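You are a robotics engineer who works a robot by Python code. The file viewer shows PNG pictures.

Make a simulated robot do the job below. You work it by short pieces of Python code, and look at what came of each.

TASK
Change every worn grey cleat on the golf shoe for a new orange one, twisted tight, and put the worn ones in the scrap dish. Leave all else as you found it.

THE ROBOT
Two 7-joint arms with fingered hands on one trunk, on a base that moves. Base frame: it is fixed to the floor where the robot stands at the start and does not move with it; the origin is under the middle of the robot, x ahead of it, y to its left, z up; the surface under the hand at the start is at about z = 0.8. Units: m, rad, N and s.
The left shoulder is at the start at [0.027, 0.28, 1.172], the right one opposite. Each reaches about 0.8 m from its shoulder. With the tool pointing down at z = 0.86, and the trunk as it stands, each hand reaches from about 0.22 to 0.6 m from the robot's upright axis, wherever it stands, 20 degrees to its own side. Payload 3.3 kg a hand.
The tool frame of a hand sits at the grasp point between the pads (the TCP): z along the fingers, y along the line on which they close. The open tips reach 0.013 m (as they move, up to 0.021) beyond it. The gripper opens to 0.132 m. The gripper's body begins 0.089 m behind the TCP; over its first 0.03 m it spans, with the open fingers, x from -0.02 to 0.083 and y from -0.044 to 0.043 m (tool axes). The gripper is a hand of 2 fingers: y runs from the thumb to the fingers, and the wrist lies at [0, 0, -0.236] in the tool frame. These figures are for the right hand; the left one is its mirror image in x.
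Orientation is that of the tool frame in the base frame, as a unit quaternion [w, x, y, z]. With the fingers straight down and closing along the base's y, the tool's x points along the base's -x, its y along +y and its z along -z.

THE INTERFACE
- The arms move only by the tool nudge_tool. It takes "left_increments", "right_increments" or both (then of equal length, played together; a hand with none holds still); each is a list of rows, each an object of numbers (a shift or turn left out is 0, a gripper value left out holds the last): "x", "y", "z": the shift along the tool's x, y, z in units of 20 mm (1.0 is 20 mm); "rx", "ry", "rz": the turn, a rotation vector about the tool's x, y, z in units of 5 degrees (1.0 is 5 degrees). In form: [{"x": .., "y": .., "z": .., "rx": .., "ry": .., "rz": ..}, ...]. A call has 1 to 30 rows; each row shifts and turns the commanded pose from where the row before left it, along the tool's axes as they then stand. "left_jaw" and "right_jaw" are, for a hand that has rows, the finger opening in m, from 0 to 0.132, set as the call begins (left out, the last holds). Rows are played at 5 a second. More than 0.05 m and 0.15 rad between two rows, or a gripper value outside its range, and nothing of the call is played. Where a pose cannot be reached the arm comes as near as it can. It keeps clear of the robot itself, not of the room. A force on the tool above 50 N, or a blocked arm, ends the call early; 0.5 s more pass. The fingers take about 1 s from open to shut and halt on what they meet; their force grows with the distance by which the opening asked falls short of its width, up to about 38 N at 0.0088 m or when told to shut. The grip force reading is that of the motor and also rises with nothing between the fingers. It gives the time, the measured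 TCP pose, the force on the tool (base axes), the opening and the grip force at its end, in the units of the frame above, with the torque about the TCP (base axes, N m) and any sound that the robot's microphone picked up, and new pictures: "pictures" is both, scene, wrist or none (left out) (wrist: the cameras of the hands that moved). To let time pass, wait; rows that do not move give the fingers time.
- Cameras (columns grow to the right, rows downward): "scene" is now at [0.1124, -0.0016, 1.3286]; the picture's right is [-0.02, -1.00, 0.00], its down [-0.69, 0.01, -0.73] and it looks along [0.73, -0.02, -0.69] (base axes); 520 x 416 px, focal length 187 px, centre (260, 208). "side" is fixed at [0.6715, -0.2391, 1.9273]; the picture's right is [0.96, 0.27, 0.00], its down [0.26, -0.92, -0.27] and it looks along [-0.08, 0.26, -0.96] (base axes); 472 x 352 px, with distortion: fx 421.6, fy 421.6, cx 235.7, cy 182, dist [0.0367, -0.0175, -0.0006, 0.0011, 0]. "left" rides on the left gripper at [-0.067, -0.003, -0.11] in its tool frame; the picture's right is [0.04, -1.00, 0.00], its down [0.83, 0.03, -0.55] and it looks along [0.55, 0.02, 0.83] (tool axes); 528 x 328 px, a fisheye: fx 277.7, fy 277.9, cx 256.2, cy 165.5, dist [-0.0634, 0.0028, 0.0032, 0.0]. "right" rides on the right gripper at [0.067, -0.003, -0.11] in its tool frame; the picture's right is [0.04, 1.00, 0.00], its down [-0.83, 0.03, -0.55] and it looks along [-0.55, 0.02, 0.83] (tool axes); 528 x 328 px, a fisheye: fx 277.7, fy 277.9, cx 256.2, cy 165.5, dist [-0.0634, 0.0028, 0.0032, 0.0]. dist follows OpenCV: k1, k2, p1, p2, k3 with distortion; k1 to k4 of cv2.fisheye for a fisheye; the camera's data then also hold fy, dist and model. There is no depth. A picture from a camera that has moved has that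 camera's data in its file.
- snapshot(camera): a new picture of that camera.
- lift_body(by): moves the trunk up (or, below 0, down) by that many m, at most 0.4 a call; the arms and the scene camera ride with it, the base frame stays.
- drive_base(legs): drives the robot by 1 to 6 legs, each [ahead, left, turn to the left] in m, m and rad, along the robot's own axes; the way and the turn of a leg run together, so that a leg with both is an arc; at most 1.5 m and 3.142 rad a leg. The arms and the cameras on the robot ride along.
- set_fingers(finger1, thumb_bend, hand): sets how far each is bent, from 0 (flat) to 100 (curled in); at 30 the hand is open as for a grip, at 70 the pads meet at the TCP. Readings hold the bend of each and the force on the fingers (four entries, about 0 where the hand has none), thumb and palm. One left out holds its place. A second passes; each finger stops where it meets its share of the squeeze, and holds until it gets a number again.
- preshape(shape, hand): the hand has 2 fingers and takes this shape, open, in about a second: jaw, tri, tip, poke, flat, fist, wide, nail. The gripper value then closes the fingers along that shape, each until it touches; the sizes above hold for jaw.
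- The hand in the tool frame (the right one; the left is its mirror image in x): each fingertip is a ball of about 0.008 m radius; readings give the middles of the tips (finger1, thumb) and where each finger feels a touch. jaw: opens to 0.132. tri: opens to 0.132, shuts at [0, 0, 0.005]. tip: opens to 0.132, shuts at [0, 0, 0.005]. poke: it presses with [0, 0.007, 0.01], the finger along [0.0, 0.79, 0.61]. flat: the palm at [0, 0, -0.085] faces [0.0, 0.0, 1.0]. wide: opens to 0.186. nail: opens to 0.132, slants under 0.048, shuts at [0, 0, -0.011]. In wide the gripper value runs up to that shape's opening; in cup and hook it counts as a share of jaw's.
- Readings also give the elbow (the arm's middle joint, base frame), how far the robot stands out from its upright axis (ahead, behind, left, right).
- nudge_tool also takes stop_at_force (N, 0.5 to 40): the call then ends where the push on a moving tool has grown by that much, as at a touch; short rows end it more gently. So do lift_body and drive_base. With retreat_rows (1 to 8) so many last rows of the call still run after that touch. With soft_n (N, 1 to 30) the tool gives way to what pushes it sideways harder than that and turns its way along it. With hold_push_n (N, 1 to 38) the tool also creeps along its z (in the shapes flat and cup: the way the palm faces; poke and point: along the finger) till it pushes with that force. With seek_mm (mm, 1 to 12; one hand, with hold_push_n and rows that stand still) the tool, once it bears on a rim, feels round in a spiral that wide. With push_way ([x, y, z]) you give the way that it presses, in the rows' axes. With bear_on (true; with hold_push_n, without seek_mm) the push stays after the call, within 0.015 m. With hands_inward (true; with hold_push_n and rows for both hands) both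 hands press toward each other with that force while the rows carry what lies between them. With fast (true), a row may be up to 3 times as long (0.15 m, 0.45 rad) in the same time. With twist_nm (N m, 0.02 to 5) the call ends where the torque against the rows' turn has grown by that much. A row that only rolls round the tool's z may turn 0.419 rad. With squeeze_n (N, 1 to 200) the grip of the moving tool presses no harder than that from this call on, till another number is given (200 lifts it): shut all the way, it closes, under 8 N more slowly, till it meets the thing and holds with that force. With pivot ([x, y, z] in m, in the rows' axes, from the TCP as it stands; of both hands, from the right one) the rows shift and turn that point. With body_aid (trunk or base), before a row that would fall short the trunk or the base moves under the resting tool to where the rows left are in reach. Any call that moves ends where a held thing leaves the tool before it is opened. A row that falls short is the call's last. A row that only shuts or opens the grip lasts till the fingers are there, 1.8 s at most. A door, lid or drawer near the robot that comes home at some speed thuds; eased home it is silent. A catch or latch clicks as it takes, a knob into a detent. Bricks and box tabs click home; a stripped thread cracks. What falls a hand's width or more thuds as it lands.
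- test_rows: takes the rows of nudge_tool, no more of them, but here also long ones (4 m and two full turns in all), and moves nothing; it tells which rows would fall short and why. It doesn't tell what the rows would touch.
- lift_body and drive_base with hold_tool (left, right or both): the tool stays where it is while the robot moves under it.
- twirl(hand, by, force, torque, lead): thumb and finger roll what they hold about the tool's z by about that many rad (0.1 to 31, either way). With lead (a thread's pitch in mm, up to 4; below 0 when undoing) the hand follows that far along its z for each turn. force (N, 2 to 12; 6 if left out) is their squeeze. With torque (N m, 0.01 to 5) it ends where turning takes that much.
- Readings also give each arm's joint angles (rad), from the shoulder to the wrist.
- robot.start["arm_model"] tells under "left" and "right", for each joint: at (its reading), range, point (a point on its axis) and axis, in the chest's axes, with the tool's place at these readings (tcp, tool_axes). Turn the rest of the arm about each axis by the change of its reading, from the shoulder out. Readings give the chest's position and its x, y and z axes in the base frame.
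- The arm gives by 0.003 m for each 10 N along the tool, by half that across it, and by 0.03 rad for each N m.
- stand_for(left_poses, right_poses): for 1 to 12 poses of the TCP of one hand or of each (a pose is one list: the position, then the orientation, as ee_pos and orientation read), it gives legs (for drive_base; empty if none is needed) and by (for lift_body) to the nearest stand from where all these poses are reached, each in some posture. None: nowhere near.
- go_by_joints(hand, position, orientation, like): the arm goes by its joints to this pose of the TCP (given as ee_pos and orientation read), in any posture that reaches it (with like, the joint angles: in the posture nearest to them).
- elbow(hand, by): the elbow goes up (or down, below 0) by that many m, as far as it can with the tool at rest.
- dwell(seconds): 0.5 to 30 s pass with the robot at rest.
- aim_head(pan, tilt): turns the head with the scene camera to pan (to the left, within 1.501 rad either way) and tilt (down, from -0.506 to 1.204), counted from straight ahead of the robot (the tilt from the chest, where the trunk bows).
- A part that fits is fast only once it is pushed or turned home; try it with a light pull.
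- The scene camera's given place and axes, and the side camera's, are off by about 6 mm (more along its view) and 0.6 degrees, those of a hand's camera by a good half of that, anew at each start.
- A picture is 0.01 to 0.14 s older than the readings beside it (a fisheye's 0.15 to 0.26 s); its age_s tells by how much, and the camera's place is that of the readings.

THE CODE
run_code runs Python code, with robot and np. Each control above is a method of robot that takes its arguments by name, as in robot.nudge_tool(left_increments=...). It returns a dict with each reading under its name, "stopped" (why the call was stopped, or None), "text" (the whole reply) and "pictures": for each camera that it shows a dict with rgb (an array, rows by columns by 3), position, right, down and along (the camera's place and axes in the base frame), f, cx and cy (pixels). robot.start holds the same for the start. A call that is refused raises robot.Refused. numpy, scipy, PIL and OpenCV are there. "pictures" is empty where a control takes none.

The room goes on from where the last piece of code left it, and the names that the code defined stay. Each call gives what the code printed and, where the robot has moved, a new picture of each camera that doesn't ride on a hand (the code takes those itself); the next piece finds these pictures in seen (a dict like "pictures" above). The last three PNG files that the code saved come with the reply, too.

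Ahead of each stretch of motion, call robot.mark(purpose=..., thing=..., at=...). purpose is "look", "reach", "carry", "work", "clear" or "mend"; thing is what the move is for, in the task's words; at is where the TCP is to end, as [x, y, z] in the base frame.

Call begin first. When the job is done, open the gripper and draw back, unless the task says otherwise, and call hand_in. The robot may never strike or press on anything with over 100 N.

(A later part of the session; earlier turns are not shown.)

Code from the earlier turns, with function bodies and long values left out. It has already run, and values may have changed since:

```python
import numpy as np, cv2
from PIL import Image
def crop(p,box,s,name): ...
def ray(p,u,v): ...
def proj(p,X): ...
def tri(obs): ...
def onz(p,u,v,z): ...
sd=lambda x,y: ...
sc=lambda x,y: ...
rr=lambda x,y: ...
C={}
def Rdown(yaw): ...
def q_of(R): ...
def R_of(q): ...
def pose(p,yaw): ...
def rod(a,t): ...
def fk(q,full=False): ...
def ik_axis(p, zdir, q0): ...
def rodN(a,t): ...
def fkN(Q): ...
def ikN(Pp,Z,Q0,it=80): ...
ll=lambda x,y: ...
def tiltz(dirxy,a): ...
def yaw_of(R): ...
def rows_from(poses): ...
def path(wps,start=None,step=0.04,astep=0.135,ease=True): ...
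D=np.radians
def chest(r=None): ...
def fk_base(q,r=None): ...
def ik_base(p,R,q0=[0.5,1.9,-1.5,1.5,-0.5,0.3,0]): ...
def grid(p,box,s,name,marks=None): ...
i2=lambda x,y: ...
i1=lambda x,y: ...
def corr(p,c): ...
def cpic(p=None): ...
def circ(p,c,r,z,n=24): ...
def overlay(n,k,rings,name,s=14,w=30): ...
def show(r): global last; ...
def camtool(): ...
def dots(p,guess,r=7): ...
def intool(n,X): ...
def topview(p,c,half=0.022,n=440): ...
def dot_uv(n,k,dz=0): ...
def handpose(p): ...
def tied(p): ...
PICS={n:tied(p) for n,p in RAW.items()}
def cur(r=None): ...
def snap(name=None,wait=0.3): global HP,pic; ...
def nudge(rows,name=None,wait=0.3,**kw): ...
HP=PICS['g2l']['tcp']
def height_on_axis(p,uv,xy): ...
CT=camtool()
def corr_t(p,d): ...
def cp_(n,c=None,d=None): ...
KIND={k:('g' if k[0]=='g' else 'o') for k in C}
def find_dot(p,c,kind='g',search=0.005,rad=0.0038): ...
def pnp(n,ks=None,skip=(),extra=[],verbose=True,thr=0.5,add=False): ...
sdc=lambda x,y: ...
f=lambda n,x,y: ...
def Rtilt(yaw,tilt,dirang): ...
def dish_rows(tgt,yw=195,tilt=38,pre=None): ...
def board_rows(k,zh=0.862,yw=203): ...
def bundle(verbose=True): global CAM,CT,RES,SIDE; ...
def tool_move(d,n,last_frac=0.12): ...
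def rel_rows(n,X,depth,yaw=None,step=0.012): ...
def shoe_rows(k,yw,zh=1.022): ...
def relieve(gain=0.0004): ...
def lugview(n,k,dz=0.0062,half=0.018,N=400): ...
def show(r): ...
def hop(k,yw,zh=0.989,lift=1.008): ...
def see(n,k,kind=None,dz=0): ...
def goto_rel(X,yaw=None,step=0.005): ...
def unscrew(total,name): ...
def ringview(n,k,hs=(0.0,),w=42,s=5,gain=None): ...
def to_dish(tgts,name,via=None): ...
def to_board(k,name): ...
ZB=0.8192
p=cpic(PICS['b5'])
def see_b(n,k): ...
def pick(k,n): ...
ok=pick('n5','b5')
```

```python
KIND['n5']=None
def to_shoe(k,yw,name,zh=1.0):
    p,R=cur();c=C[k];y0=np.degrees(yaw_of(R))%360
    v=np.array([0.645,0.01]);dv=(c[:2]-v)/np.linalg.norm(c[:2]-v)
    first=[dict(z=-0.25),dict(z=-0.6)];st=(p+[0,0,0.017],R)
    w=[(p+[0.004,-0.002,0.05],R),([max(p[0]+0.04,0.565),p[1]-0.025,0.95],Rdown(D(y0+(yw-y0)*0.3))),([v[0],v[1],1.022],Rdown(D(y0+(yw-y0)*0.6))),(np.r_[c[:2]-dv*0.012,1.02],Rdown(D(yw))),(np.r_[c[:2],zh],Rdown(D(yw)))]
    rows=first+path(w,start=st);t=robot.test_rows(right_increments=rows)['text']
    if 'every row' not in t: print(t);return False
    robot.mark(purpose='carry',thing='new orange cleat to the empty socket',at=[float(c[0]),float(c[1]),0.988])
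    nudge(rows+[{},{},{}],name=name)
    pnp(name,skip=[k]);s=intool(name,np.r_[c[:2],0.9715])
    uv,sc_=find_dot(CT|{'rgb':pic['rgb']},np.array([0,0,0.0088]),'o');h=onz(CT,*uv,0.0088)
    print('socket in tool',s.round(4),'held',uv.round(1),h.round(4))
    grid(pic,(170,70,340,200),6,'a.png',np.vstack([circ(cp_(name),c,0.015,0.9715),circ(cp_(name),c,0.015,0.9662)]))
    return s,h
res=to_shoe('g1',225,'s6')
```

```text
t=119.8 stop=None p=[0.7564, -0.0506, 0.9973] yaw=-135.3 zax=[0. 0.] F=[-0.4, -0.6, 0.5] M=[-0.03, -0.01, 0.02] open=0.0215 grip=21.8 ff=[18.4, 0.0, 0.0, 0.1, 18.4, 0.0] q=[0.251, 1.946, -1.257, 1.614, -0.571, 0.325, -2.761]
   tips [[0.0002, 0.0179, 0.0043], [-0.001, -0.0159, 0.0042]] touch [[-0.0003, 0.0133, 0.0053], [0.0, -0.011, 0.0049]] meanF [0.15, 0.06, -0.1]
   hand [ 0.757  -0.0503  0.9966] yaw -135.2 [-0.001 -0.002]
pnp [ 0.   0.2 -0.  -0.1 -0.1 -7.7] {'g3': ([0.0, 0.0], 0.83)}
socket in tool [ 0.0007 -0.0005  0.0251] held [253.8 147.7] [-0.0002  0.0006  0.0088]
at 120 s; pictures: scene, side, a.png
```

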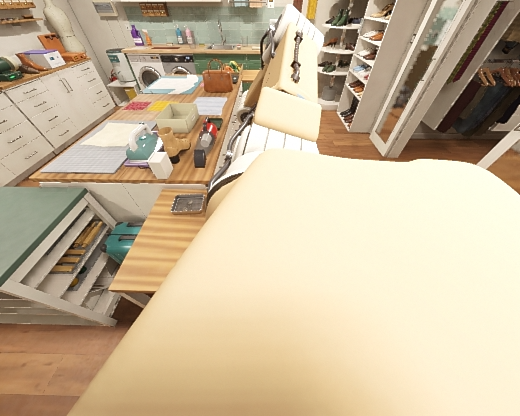

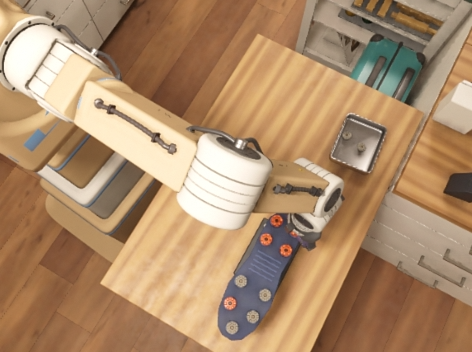

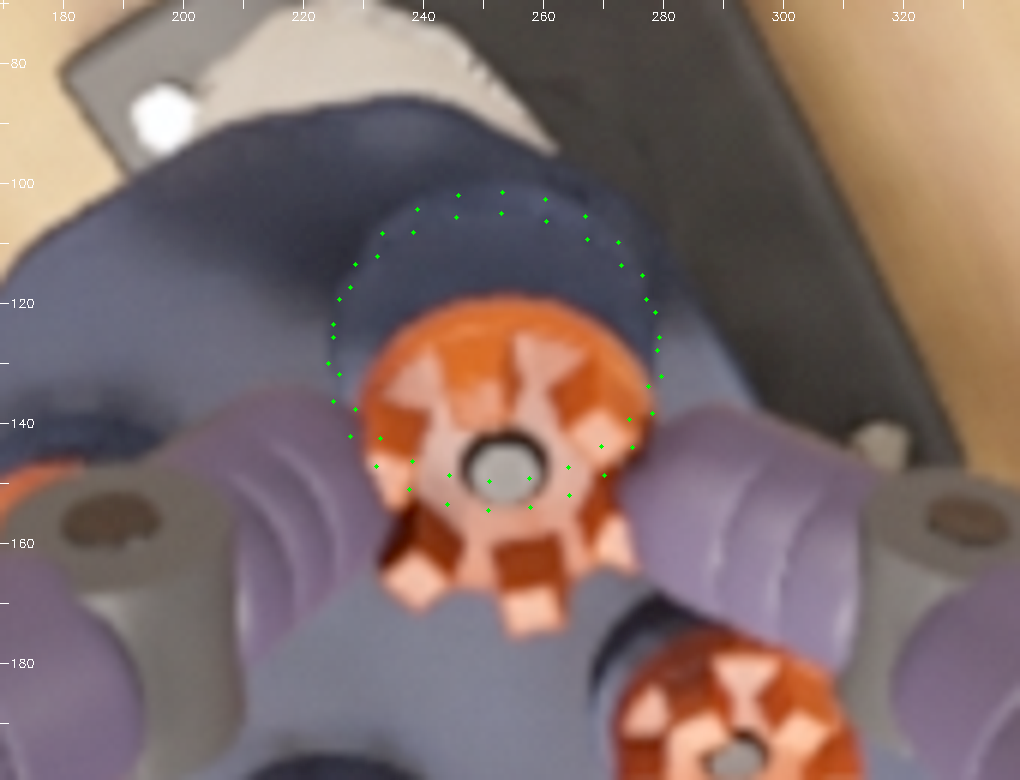

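```python
def seat(k,s,h,name):
    d=s-h;gap=HP[0][2]-0.9872
    n=max(2,int(np.ceil((gap+0.002)/0.004)))
    nudge([dict(x=d[0]/0.02,y=d[1]/0.02,z=0.1)]+[dict(z=0.2)]*n,name=name+'a',stop_at_force=3,wait=0)
    return last['stopped'] is not None
def screw(k,h,name,fast=235):
    robot.mark(purpose='work',thing='new orange cleat: screw it in tight',at=[float(C[k][0]),float(C[k][1]),0.984])
    pv=[float(h[0]),float(h[1]),0]
    nudge([{}]+[dict(rz=2)]+[dict(rz=(fast-10)/12/5)]*12,name=name+'b',hold_push_n=3,twist_nm=0.18,pivot=pv,wait=0)
    pnp(name+'b',skip=[k],verbose=False)
    if last['stopped']: return
    room=np.degrees(last["right joints allow a turn about the tool's z of"][0])-3
    n=int(min(room,75)/7.5);r0=relieve();print('room',room,r0)
    nudge([dict(rz=1,**r0)]+[dict(rz=1.5)]*(n-1),name=name+'c',hold_push_n=4,twist_nm=0.22,pivot=pv,right_jaw=0.0,squeeze_n=200,wait=0)
s,h=res
if seat('g1',s,h,'s6'):
    screw('g1',h,'s6')
grid(pic,(170,70,340,200),6,'a.png')
```

```text
t=121.3 stop=stopped in row 4 (right hand): the force on the tool changed by as much as was asked; the commanded pose now lies on the row's line, as far along as the tool got p=[0.7549, -0.0485, 0.9877] yaw=-135.3 zax=[ 0.001 -0.002] F=[2.0, -0.2, 1.6] M=[0.0, -0.06, 0.01] open=0.0214 grip=22.2 ff=[20.3, 0.0, 0.0, 0.0, 18.7, 0.0] q=[0.244, 1.923, -1.257, 1.606, -0.564, 0.307, -2.758]
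   tips [[-0.0004, 0.0174, 0.0037], [-0.001, -0.0159, 0.0042]] touch [[-0.0003, 0.0136, 0.0045], [0.0011, -0.0096, 0.0045]] meanF None
   hand [ 0.7562 -0.0481  0.9888] yaw -135.2 [ 0.001 -0.001]
t=124.6 stop=None p=[0.7582, -0.0487, 0.987] yaw=-10.2 zax=[0.004 0.004] F=[7.4, 0.0, 2.1] M=[0.0, -0.03, 0.0] open=0.0203 grip=21.8 ff=[19.8, 0.1, 0.0, 0.0, 18.8, 0.0] q=[0.834, 1.88, -1.545, 1.559, -0.876, 0.208, 1.175]
   tips [[0.0004, 0.0158, 0.0041], [0.0003, -0.0176, 0.0044]] touch [[0.0, 0.0131, 0.0042], [-0.0003, -0.0108, 0.0051]] meanF None
   hand [ 0.7575 -0.0487  0.9872] yaw -10.4 [0.006 0.001]
room 107.00789666511805 {'x': -0.14558116997157325, 'y': 0.02663369994314799}
t=126.6 stop=stopped in row 7 (right hand): the torque grew by the amount asked; the commanded pose is now the measured one p=[0.7578, -0.0492, 0.9866] yaw=-51.0 zax=[-0.006  0.001] F=[-0.6, -2.0, -0.4] M=[0.03, -0.02, 0.27] open=0.0203 grip=37.8 ff=[35.2, 0.1, 0.0, 0.0, 35.7, 0.0] q=[0.916, 1.866, -1.583, 1.529, -0.929, 0.206, 1.854]
   tips [[0.0004, 0.0158, 0.0041], [-0.0003, -0.0154, 0.0031]] touch [[0.0007, 0.013, 0.0045], [0.0003, -0.0113, 0.0037]] meanF None
   hand [ 0.7569 -0.0485  0.9862] yaw -51.1 [-0.004  0.   ]
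at 127 s; pictures: scene, side, a.png
```

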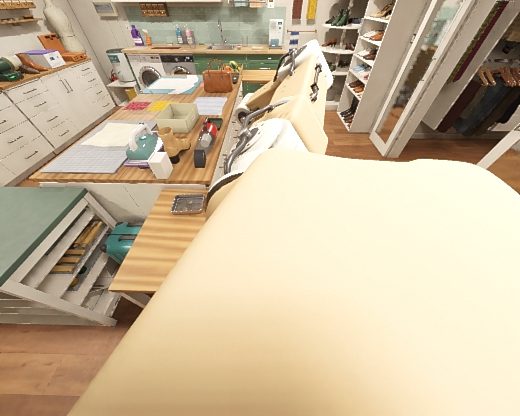

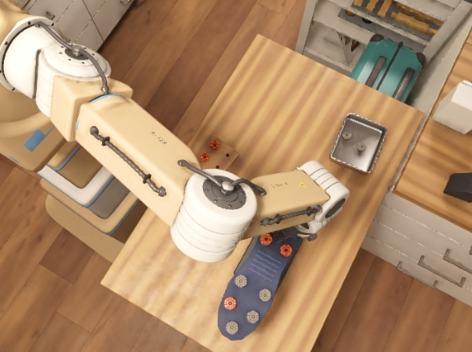

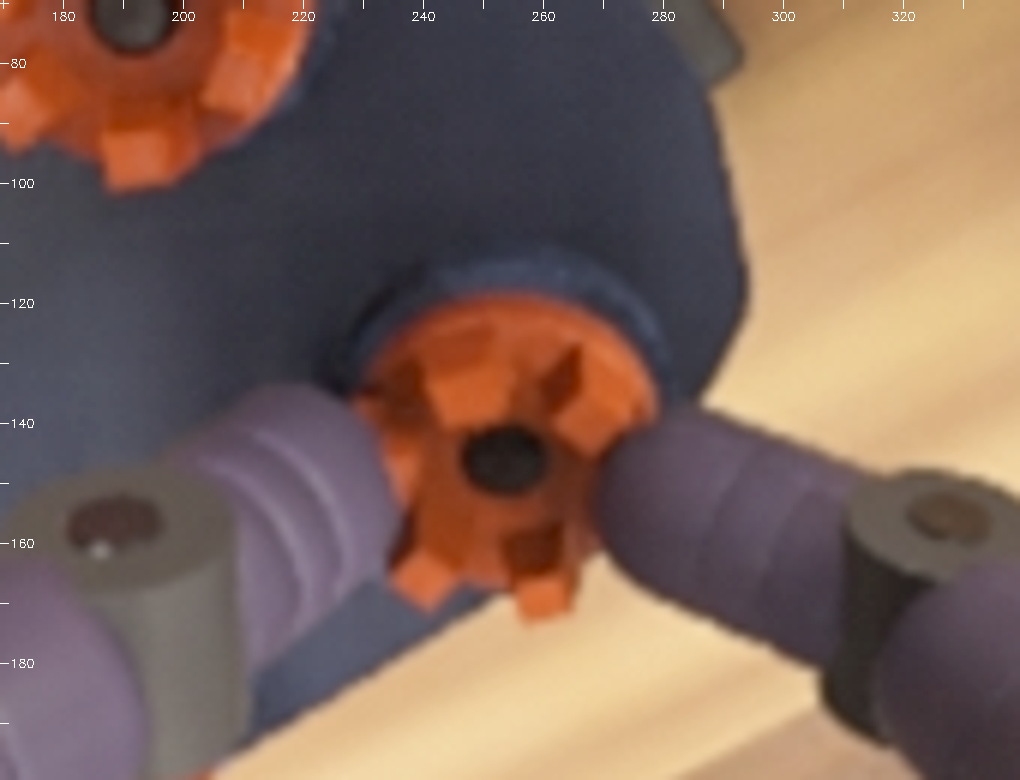

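```python
nudge([dict(rz=0.5)]*2+[{},{}],name='s6d',hold_push_n=4,twist_nm=0.14,pivot=[0,0.0006,0])
KIND['g1']='o'
for n in ('s6c','s6d'):
    pnp(n,skip=['g1']);uv,s=find_dot(cp_(n),C['g1'],'o');print(np.round(height_on_axis(cp_(n),uv,C['g1'][:2]),4))
Image.fromarray(np.hstack([lugview(n,'g1') for n in ('s6c','s6d')])).save('b.png')
```

```text
t=127.6 stop=stopped in row 3 (right hand): the torque grew by the amount asked; the commanded pose is now the measured one p=[0.7578, -0.0492, 0.9865] yaw=-52.7 zax=[-0.001  0.003] F=[-0.9, -0.6, 1.9] M=[0.03, -0.03, 0.38] open=0.0203 grip=38.3 ff=[36.7, 0.0, 0.0, 0.2, 37.2, 0.0] q=[0.918, 1.866, -1.588, 1.527, -0.923, 0.208, 1.881]
   tips [[0.0004, 0.0158, 0.0041], [-0.0003, -0.0154, 0.0031]] touch [[0.0007, 0.0129, 0.0044], [0.0013, -0.0106, 0.0044]] meanF None
   hand [ 0.7568 -0.0486  0.9858] yaw -52.7 [-0.003  0.001]
pnp [-0.4 -1.1  0.2 -0.  -0.4 -3.1] {'o1': ([-0.5, 0.4], 0.84), 'g2': ([0.8, -0.8], 0.7), 'g3': ([-0.2, 0.2], 0.9), 'g5': ([-0.0, 0.2], 0.76), 'g6': ([0.1, -0.1], 0.69)}
[9.749e-01 2.000e-04]
pnp [-0.5 -1.1  0.3 -0.5 -0.2 -6.6] {'o1': ([-0.6, 0.4], 0.85), 'g2': ([1.0, -0.9], 0.67), 'g3': ([-0.0, 0.2], 0.9), 'g5': ([-0.1, 0.2], 0.77), 'g6': ([0.0, -0.2], 0.65)}
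[9.747e-01 1.000e-04]
at 128 s; pictures: scene, side, b.png
```

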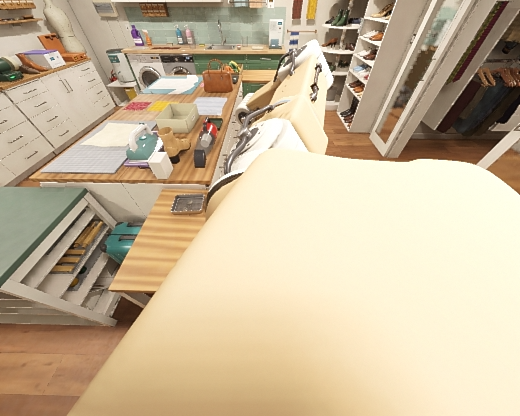

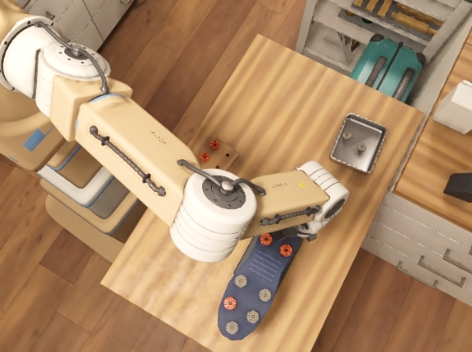

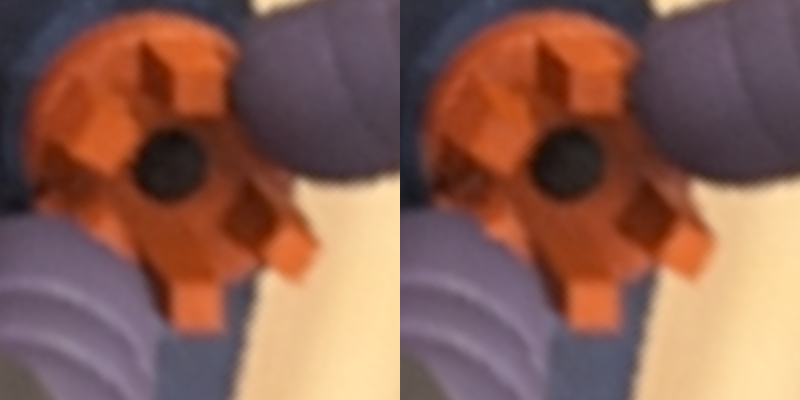

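```python
def approach(k,yw,name):
    rows=hop(k,yw,zh=0.9865)
    t=robot.test_rows(right_increments=rows+[dict(rz=-4.8)]*12+[dict(z=-1)])['text']
    if 'every row' not in t: print(t);return None
    p,R=cur()
    robot.mark(purpose='clear',thing='new orange cleat, tight in the shoe',at=[float(p[0]),float(p[1]),1.002])
    nudge([{},{}],right_jaw=0.036,wait=0)
    robot.mark(purpose='reach',thing='next worn grey cleat',at=[float(C[k][0]),float(C[k][1]),0.981])
    nudge(rows+[{},{},{}],name=name)
    return see(name,k)
def sink(k,a,name,depth=0.0056,bx=-0.0006):
    d=np.array([a[0]-bx,a[1]-0.0003,a[2]-depth])
    nudge(tool_move(d,2)+[{},{}],name=name)
    a=see(name,k)
    grid(pic,(170,90,340,220),6,'a.png',proj(CT,[[0,0,0.0056]]+last['right_fingertips']))
    return a
a=approach('g4',-78,'g4a')
if a is not None and np.abs(a[:2]).max()<0.005: a=sink('g4',a,'g4b')
```

```text
t=128.7 stop=None p=[0.7572, -0.0486, 0.9856] yaw=-53.5 zax=[-0.002  0.001] F=[0.7, -0.3, -0.1] M=[-0.01, 0.03, 0.04] open=0.0351 grip=0.0 ff=[0.1, 0.1, 0.1, 0.0, 0.0, 0.1] q=[0.92, 1.866, -1.59, 1.525, -0.925, 0.208, 1.895]
   tips [[0.0002, 0.0264, 0.005], [0.0004, -0.0266, 0.0057]] touch None meanF [-0.28, -0.07, 1.27]
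   hand [ 0.7578 -0.0496  0.9851] yaw -53.6 [-0.004 -0.   ]
t=131.4 stop=None p=[0.7227, -0.2046, 0.9874] yaw=-78.9 zax=[0. 0.] F=[-0.3, 0.2, -0.5] M=[0.03, 0.02, 0.02] open=0.0351 grip=0.0 ff=[0.0, 0.0, 0.1, 0.0, 0.0, 0.0] q=[1.084, 2.143, -2.005, 1.48, -0.731, 0.325, 2.033]
   tips [[0.0002, 0.0264, 0.005], [0.0004, -0.0266, 0.0057]] touch None meanF [-0.02, -0.12, -0.33]
   hand [ 0.7244 -0.2048  0.9879] yaw -78.8 [-0.  0.]
see g4 [257.1 144.3] score 0.96 dot in tool [-0.0002  0.0022  0.0122] by pnp [-0.0001  0.002   0.0122] DP [ 0.7  0.6 -0.1 -0.2 -0.4  0.5]
t=132.3 stop=None p=[0.725, -0.2041, 0.9802] yaw=-78.9 zax=[0. 0.] F=[-0.2, -0.2, 0.6] M=[-0.01, -0.02, -0.03] open=0.0351 grip=0.0 ff=[0.1, 0.0, 0.0, 0.0, 0.0, 0.0] q=[1.101, 2.124, -2.033, 1.459, -0.717, 0.326, 2.033]
   tips [[0.0002, 0.0264, 0.005], [0.0004, -0.0266, 0.0057]] touch None meanF [0.13, -0.42, 0.11]
   hand [ 0.7265 -0.2041  0.9808] yaw -78.9 [ 0.001 -0.   ]
see g4 [252.3 150.8] score 0.95 dot in tool [ 0.0002 -0.0001  0.0052] by pnp [ 0.0004 -0.      0.0052] DP [-0.1  0.5 -0.2 -0.  -0.4 -1.5]
at 132 s; pictures: scene, side, a.png
```

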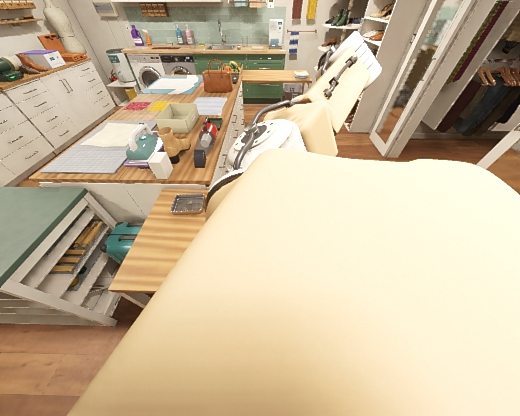

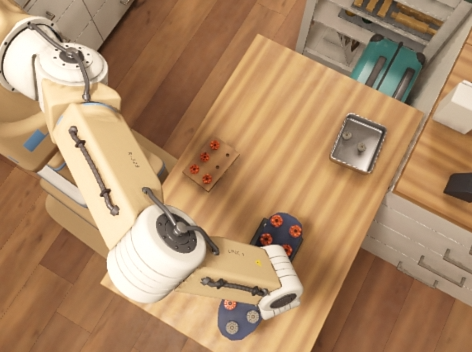

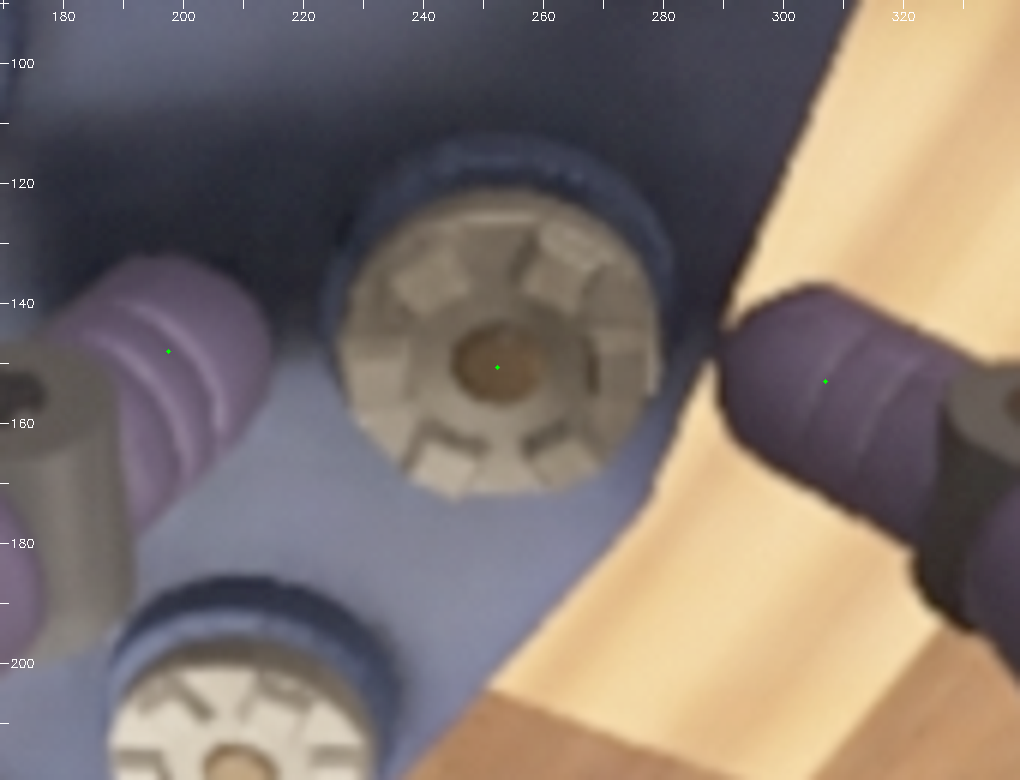

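```python
def ftool():
    p,R=cur();return R.inv().apply(last.get('right_mean force') or last['right_force'])
def grip_break(k,a,name,bx=-0.0007,depth=0.0056,push=3):
    nudge([dict(x=(a[0]-bx)/0.02,y=(a[1]-0.0002)/0.02,z=(a[2]-depth)/0.02)]+[{}]*5,name=name+'c',right_jaw=0.0,squeeze_n=200,wait=0)
    print('ftool',ftool().round(1));see(name+'c',k)
    if last['right_grip_force']<30: return None
    robot.mark(purpose='work',thing='worn grey cleat: twist it loose',at=[float(C[k][0]),float(C[k][1]),0.982])
    nudge([dict(rz=-0.5),dict(rz=-0.8),dict(rz=-1.2),dict(rz=-1.5),{},{}],name=name+'d',hold_push_n=push)
    print('ftool',ftool().round(1));a=see(name+'d',k)
    Image.fromarray(np.hstack([lugview(n,k,0.001) for n in (name+'c',name+'d')])).save('b.png')
    grid(pic,(170,90,340,220),6,'a.png',proj(CT,[[0,0,0.0056]]+last['right_fingertips']))
    return a
a=grip_break('g4',a,'g4')
```

```text
t=133.7 stop=None p=[0.7254, -0.2045, 0.98] yaw=-79.0 zax=[ 0.007 -0.001] F=[-1.8, -2.3, 0.7] M=[0.03, -0.34, -0.03] open=0.021 grip=38.0 ff=[38.2, 0.0, 0.0, 0.1, 34.2, 0.1] q=[1.103, 2.128, -2.033, 1.466, -0.714, 0.316, 2.037]
   tips [[0.0004, 0.0159, 0.0037], [-0.0004, -0.0166, 0.0035]] touch [[0.003, 0.0142, 0.0123], [0.001, -0.0117, 0.0039]] meanF [-0.71, -1.13, -0.03]
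   hand [ 0.7257 -0.2034  0.9802] yaw -79.0 [ 0.007 -0.002]
ftool [-1.  -0.9  0. ]
see g4 [253.4 149.2] score 0.96 dot in tool [0.0011 0.0004 0.0052] by pnp [0.0013 0.0004 0.0052] DP [-1.8  0.6 -0.8  0.7 -0.8  1.4]
t=135.1 stop=None p=[0.7288, -0.2089, 0.9798] yaw=-59.2 zax=[ 0.014 -0.003] F=[5.1, -9.7, 0.3] M=[0.1, -0.32, -0.04] open=0.0199 grip=37.9 ff=[33.8, 0.0, 0.0, 0.0, 32.3, 0.0] q=[1.023, 2.117, -2.042, 1.478, -0.62, 0.335, 1.738]
   tips [[0.0004, 0.0159, 0.0037], [0.0002, -0.014, 0.0022]] touch [[0.004, 0.015, 0.013], [0.0021, -0.0105, 0.0028]] meanF [4.47, -9.22, 2.8]
   hand [ 0.7299 -0.209   0.9811] yaw -59.3 [ 0.017 -0.002]
ftool [-10.2  -0.8  -2.7]
see g4 [255.3 140.4] score 0.96 dot in tool [0.0053 0.0011 0.0063] by pnp [0.0057 0.0007 0.0063] DP [ 0.4 -0.7 -1.1  1.6 -0.2  5.3]
at 135 s; pictures: scene, side, b.png, a.png
```

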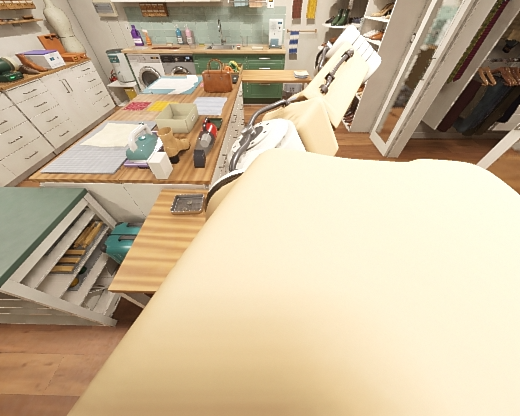

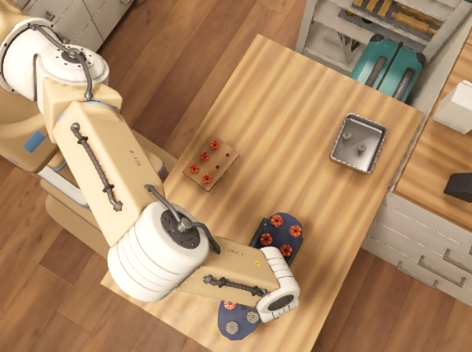

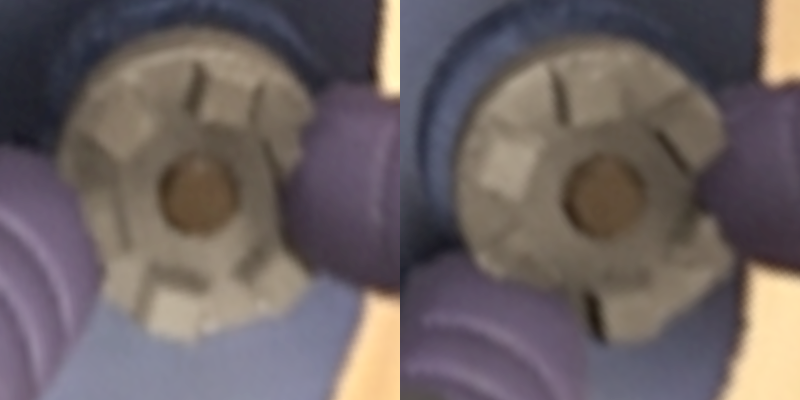

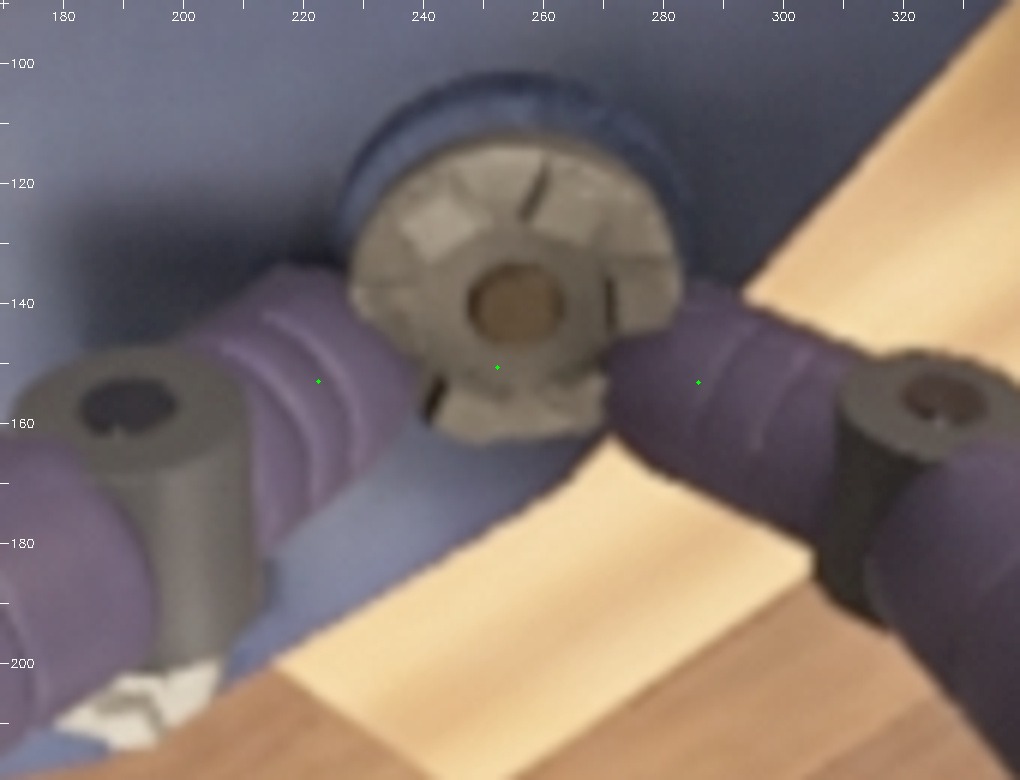

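```python
robot.mark(purpose='mend',thing='third worn grey cleat: re-centre the grip',at=[0.7269,-0.2037,0.982])
nudge([{},dict(z=-0.09),{},{}],name='g4e',right_jaw=0.033)
a=see('g4e','g4')
grid(pic,(170,90,340,220),6,'a.png',proj(CT,[[0,0,0.0056]]+last['right_fingertips']))
```

```text
t=136.8 stop=None p=[0.726, -0.2028, 0.982] yaw=-58.8 zax=[-0.001 -0.002] F=[0.0, -0.1, 0.0] M=[-0.05, -0.01, 0.0] open=0.0325 grip=0.1 ff=[0.0, 0.0, 0.0, 0.0, 0.0, 0.1] q=[1.012, 2.105, -2.032, 1.477, -0.634, 0.349, 1.737]
   tips [[0.0, 0.025, 0.0062], [-0.0006, -0.0249, 0.0053]] touch None meanF [-0.38, -0.16, 0.19]
   hand [ 0.7262 -0.2039  0.9815] yaw -58.9 [-0.001 -0.002]
see g4 [254.3 150.8] score 0.95 dot in tool [-0.0007  0.0009  0.0068] by pnp [-0.0006  0.001   0.0068] DP [ 0.4 -0.3 -1.1  1.5 -0.1 -3.9]
at 137 s; pictures: scene, side, a.png
```

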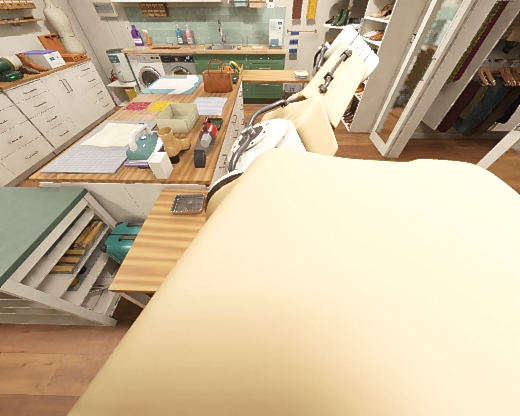

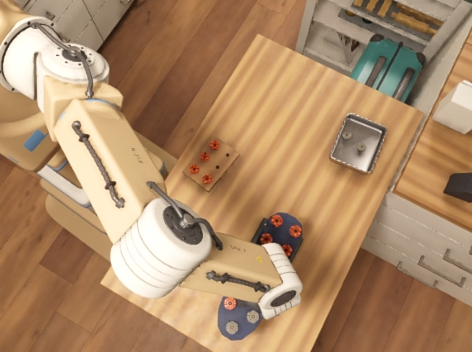

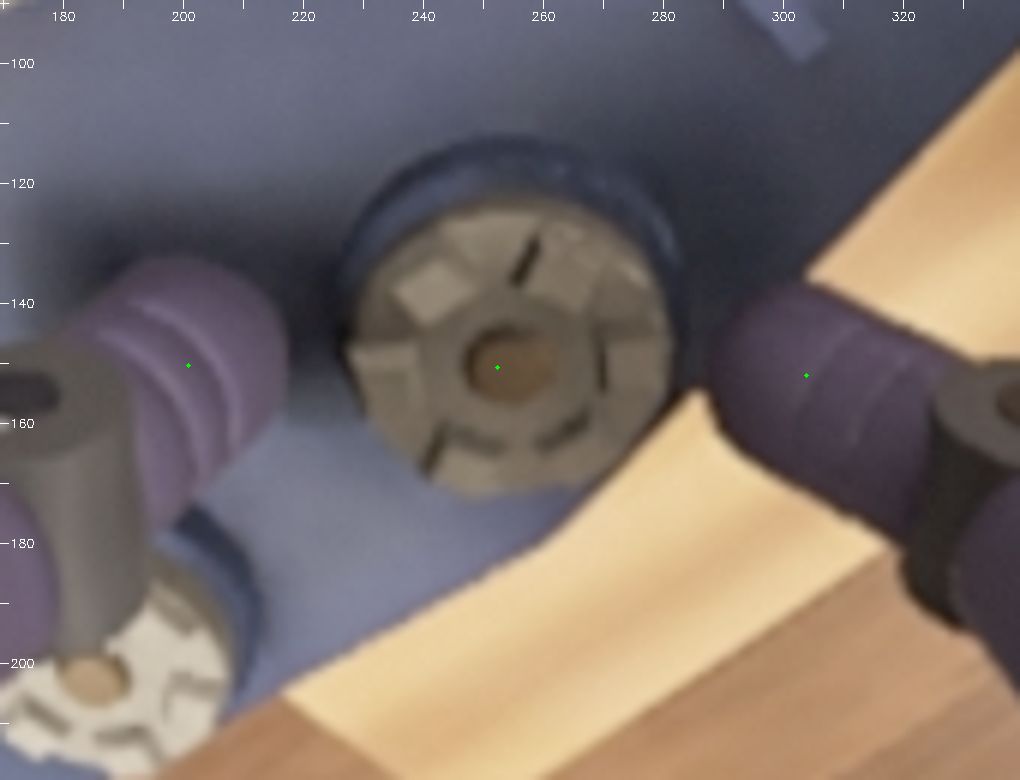

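```python
robot.mark(purpose='work',thing='third worn grey cleat: unscrew it',at=[0.7269,-0.2037,0.984])
nudge([dict(y=0.04,z=0.025)]+[{}]*3,name='g4f',right_jaw=0.0,squeeze_n=20,wait=0)
print(last["right joints allow a turn about the tool's z of"])
if last['right_grip_force']>15:
    nudge([dict(rz=-2)]+[dict(rz=-4)]*13+[dict(rz=-1.4)],name='g4g',soft_n=2)
    print('ftool',ftool().round(1));a=see('g4g','g4',dz=0.002)
grid(pic,(170,90,340,220),6,'a.png',proj(CT,[[0,0,0.0056]]+last['right_fingertips']))
```

```text
t=138.5 stop=None p=[0.7265, -0.2027, 0.9825] yaw=-58.8 zax=[ 0.001 -0.003] F=[0.7, 0.6, 0.9] M=[0.01, -0.03, -0.01] open=0.02 grip=12.9 ff=[9.6, 0.0, 0.0, 0.1, 9.5, 0.0] q=[1.012, 2.107, -2.03, 1.475, -0.634, 0.351, 1.737]
   tips [[-0.0006, 0.0181, 0.005], [-0.0002, -0.0184, 0.0047]] touch [[0.0012, 0.0147, 0.0071], [-0.0009, -0.0135, 0.0045]] meanF [0.17, 0.48, 0.3]
   hand [ 0.7268 -0.2039  0.982 ] yaw -58.9 [ 0.001 -0.001]
[1.745, -5.411]
at 139 s; pictures: scene, side, a.png
```

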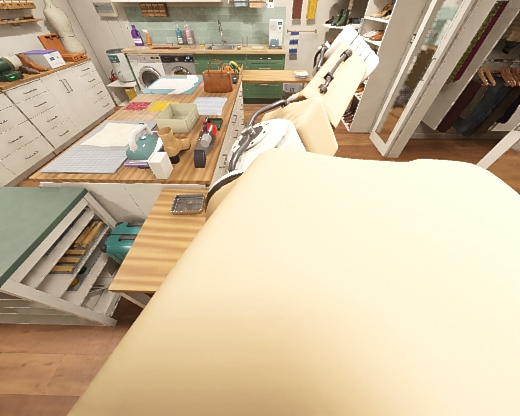

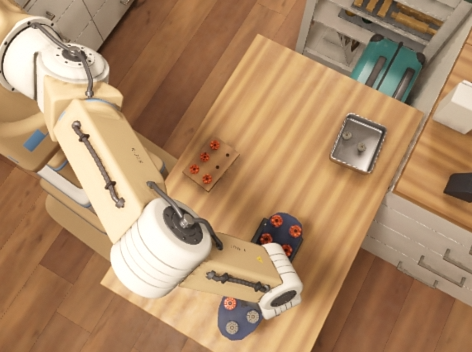

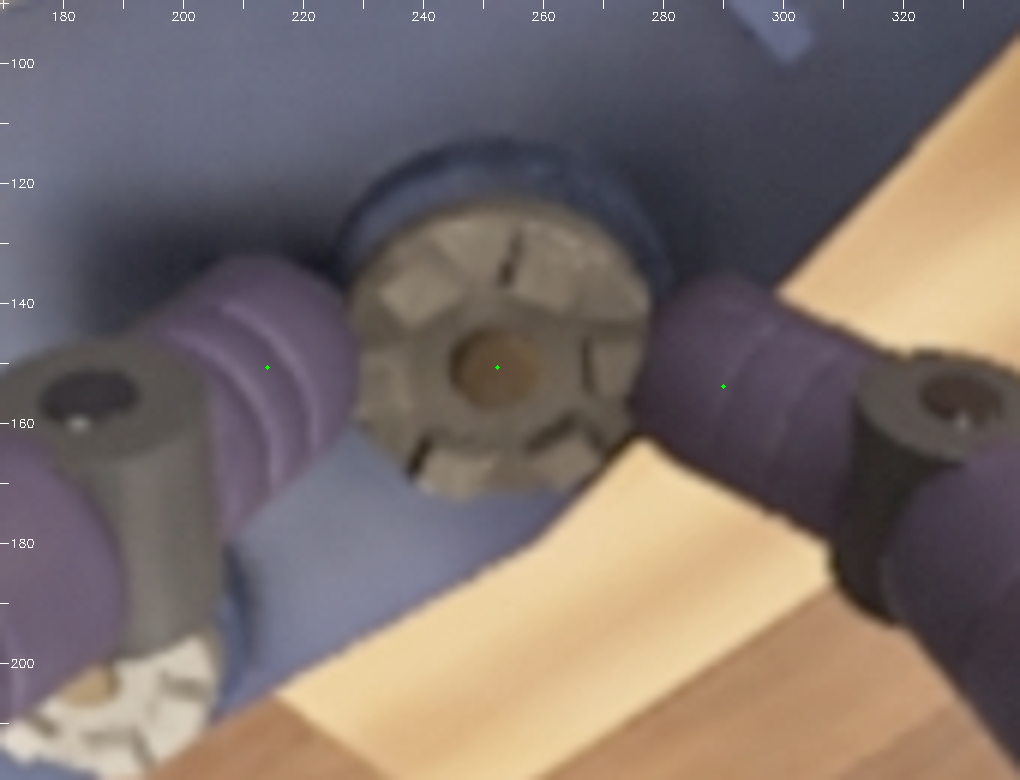

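```python
nudge([dict(rz=-2)]+[dict(rz=-4)]*13+[dict(rz=-1.4)],name='g4g',soft_n=2)
print('ftool',ftool().round(1));a=see('g4g','g4',dz=0.002)
grid(pic,(170,90,340,220),6,'a.png',proj(CT,[[0,0,0.0056]]+last['right_fingertips']))
```

```text
t=140.8 stop=stopped in row 9 (right hand): the held thing left the tool; the commanded pose is now the measured one p=[0.7441, -0.1901, 0.9826] yaw=76.7 zax=[-0.002  0.034] F=[5.1, 4.4, 0.4] M=[0.04, -0.04, -0.05] open=0.0056 grip=19.7 ff=[0.0, 0.2, 0.1, 0.0, 0.1, 0.1] q=[0.414, 1.965, -1.943, 1.452, -0.038, 0.492, -0.262]
   tips [[-0.0003, 0.0056, 0.0029], [-0.0002, -0.004, 0.0005]] touch None meanF None
   hand [ 0.7447 -0.1905  0.9817] yaw 76.6 [-0.001  0.031]
ftool [-5.5 -3.9 -0.3]
see g4 [287.3 123.8] score 0.98 dot in tool [0.0155 0.0151 0.0045] by pnp [0.0146 0.0155 0.0045] DP [  1.8  -0.5  -0.9  -1.6   1.  -49.4]
at 141 s; pictures: scene, side, a.png
```

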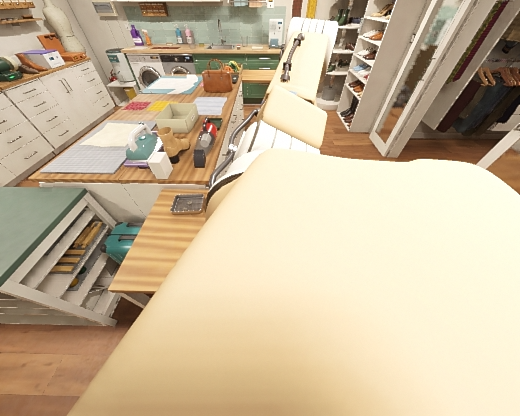

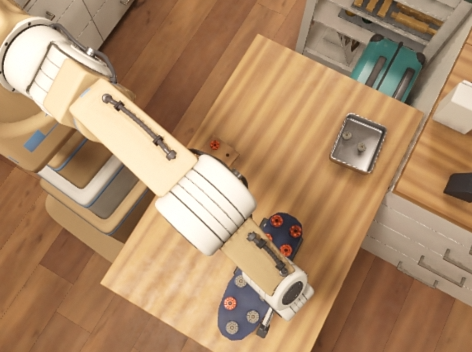

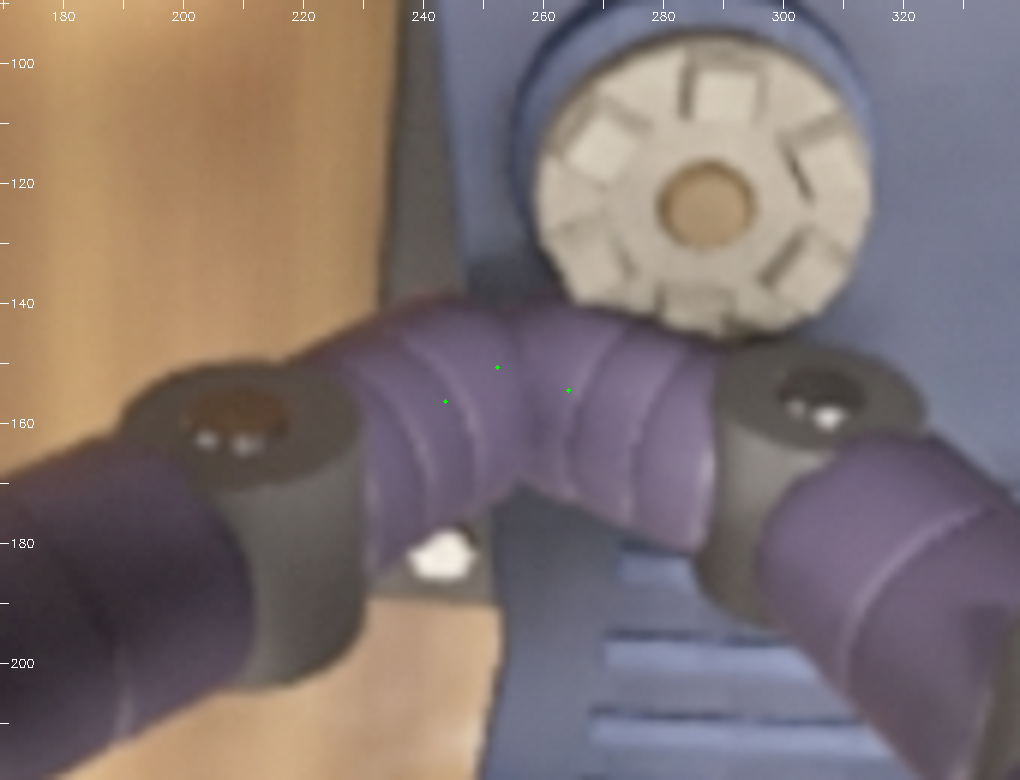

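```python
robot.mark(purpose='mend',thing='third worn grey cleat: grip anew after the tips slid off',at=[0.7269,-0.2037,0.9825])
nudge([dict(x=-0.1,z=-0.3),dict(z=-0.3)],wait=0)
p,R=cur()
rows=path([(np.r_[C['g4'][:2],0.996],Rdown(D(0))),(np.r_[C['g4'][:2],0.988],Rdown(D(-22)))],astep=0.145,step=0.01)
nudge(rows+[{},{},{}],name='g4h',right_jaw=0.035)
a=see('g4h','g4',dz=0.0008)
if np.abs(a[:2]).max()<0.004:
    d=np.array([a[0]+0.0003,a[1]-0.0003,a[2]-0.0056]);nudge(tool_move(d,2)+[{},{}],name='g4i');a=see('g4i','g4',dz=0.0008)
grid(pic,(170,90,340,220),6,'a.png',proj(CT,[[0,0,0.0056]]+last['right_fingertips']))
```

```text
t=141.7 stop=None p=[0.7436, -0.1864, 0.9948] yaw=76.6 zax=[-0.001  0.027] F=[-0.5, 0.8, 0.2] M=[0.0, 0.02, 0.02] open=0.0 grip=20.0 ff=[0.1, 0.0, 0.0, 0.0, 0.0, 0.0] q=[0.386, 1.998, -1.897, 1.478, -0.068, 0.501, -0.269]
   tips [[-0.0006, 0.0064, 0.0063], [-0.0009, -0.0042, 0.0041]] touch None meanF None
   hand [ 0.744  -0.1901  0.9941] yaw 76.5 [-0.004  0.023]
t=145.1 stop=None p=[0.7266, -0.2016, 0.987] yaw=-21.9 zax=[0.004 0.001] F=[-0.1, -0.8, -0.7] M=[0.02, 0.01, -0.01] open=0.0341 grip=0.0 ff=[0.1, 0.0, 0.1, 0.0, 0.0, 0.0] q=[0.808, 2.084, -2.007, 1.517, -0.44, 0.391, 1.21]
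   tips [[0.0001, 0.0264, 0.0074], [0.0002, -0.0258, 0.0053]] touch None meanF [-0.22, -0.09, -0.03]
   hand [ 0.7272 -0.2004  0.9876] yaw -21.9 [0.006 0.001]
see g4 [250.4 147.5] score 0.98 dot in tool [-0.0015 -0.001   0.0111] by pnp [-0.001  -0.001   0.0111] DP [ 0.2 -2.2 -0.1  2.5  0.7 -1.8]
t=145.9 stop=None p=[0.7258, -0.2036, 0.982] yaw=-21.8 zax=[0.004 0.001] F=[-0.5, 0.0, -0.1] M=[-0.01, -0.01, 0.01] open=0.0341 grip=0.2 ff=[0.0, 0.1, 0.1, 0.0, 0.0, 0.0] q=[0.822, 2.07, -2.035, 1.501, -0.424, 0.393, 1.208]
   tips [[0.0001, 0.0264, 0.0074], [0.0002, -0.0258, 0.0053]] touch None meanF [0.04, 0.17, -0.02]
   hand [ 0.7272 -0.2034  0.9814] yaw -21.9 [0.005 0.004]
see g4 [253.8 151.4] score 0.98 dot in tool [-0.0004  0.0007  0.0057] by pnp [-0.0002  0.0006  0.0057] DP [ 0.4 -1.  -0.8  4.3  1.  -2.2]
at 146 s; pictures: scene, side, a.png
```

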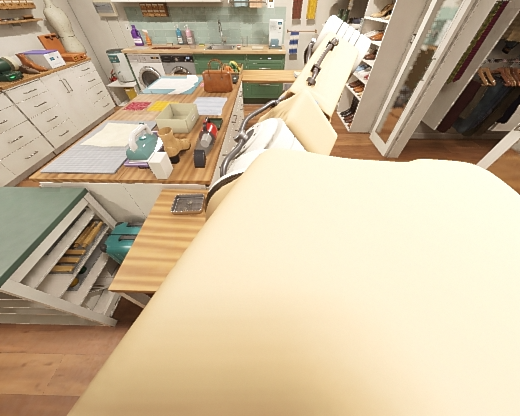

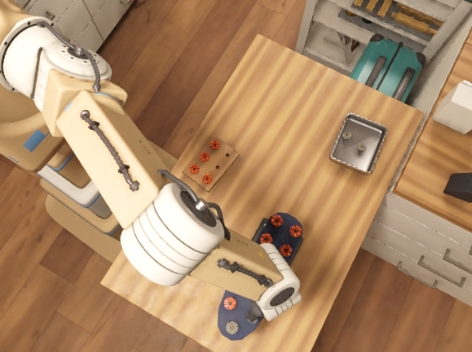

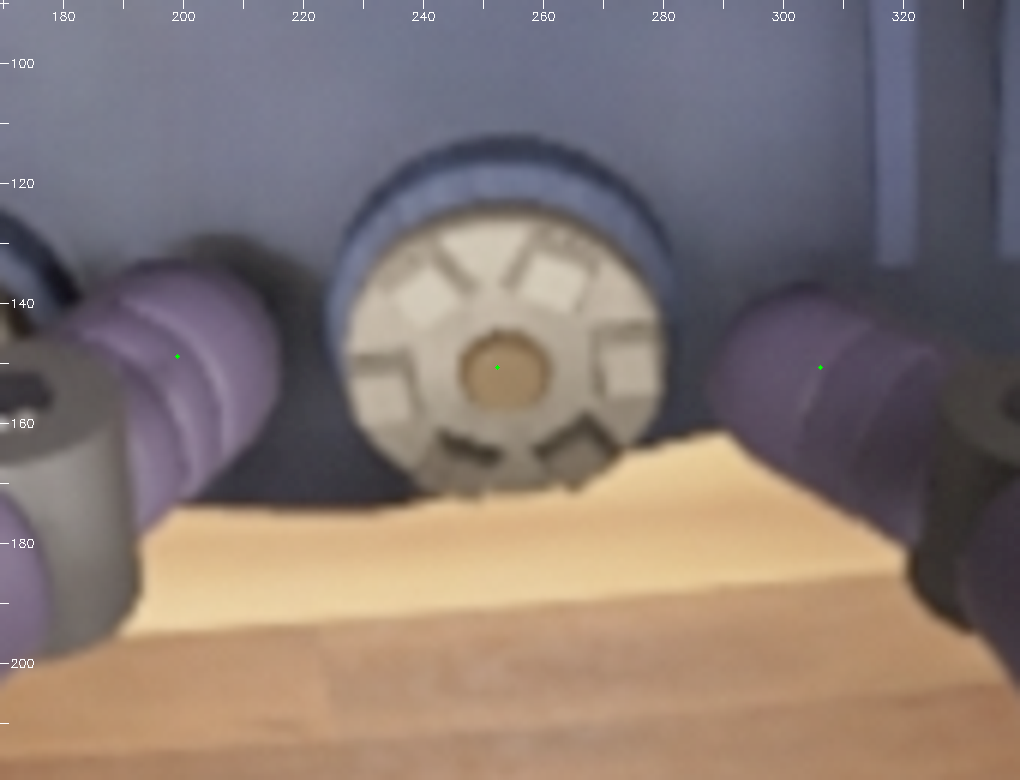

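```python
robot.mark(purpose='work',thing='third worn grey cleat: unscrew it',at=[0.7269,-0.2037,0.984])
nudge([dict(y=0.02,z=-0.03)]+[{}]*4,name='g4j',right_jaw=0.0,squeeze_n=22,wait=0)
def turn_out(total,name,first=None,lead=0.0085,step=20):
    n=int(np.ceil(total/step));rows=[dict(rz=-total/n/5,z=-total/n*lead/20) for i in range(n)]
    if first: rows[0]={**rows[0],'x':first['x'],'y':first['y'],'rz':-1.5}
    nudge(rows,name=name,wait=0);print('ftool',ftool().round(1))
    uv,s=find_dot(CT|{'rgb':pic['rgb']},np.array([0,0,0.0056]),'g');print('dot',uv.round(1),round(s,2));return uv
if last['right_grip_force']>12:
    uv=turn_out(100,'g4k')
grid(pic,(170,90,340,220),6,'a.png',proj(CT,[[0,0,0.0056]]+last['right_fingertips']))
```

```text
t=147.7 stop=None p=[0.7259, -0.2033, 0.9821] yaw=-21.9 zax=[0.004 0.001] F=[0.0, -0.2, 0.0] M=[0.03, -0.04, -0.01] open=0.0198 grip=22.0 ff=[20.3, 0.1, 0.1, 0.0, 20.5, 0.0] q=[0.822, 2.07, -2.032, 1.503, -0.426, 0.391, 1.21]
   tips [[0.0004, 0.0183, 0.0051], [-0.0001, -0.0178, 0.0035]] touch [[-0.0004, 0.0133, 0.0054], [0.001, -0.0114, 0.0039]] meanF [-0.21, -0.02, 0.32]
   hand [ 0.7273 -0.2031  0.9814] yaw -21.9 [0.005 0.004]
t=149.2 stop=None p=[0.7308, -0.1854, 0.9806] yaw=78.6 zax=[0.01  0.042] F=[5.3, 30.1, -0.1] M=[0.26, -0.07, -0.07] open=0.0087 grip=22.2 ff=[39.2, 0.0, 0.0, 0.0, 0.0, 0.1] q=[0.405, 1.983, -1.99, 1.518, 0.035, 0.442, -0.283]
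   tips [[0.0001, 0.0057, 0.003], [-0.0002, -0.0055, 0.0007]] touch [[0.0037, 0.0037, 0.008], None] meanF None
   hand [ 0.7315 -0.188   0.98  ] yaw 78.4 [0.007 0.04 ]
ftool [-30.5   0.8   1.3]
dot [249.4 142.5] 0.64
at 149 s; pictures: scene, side, a.png
```

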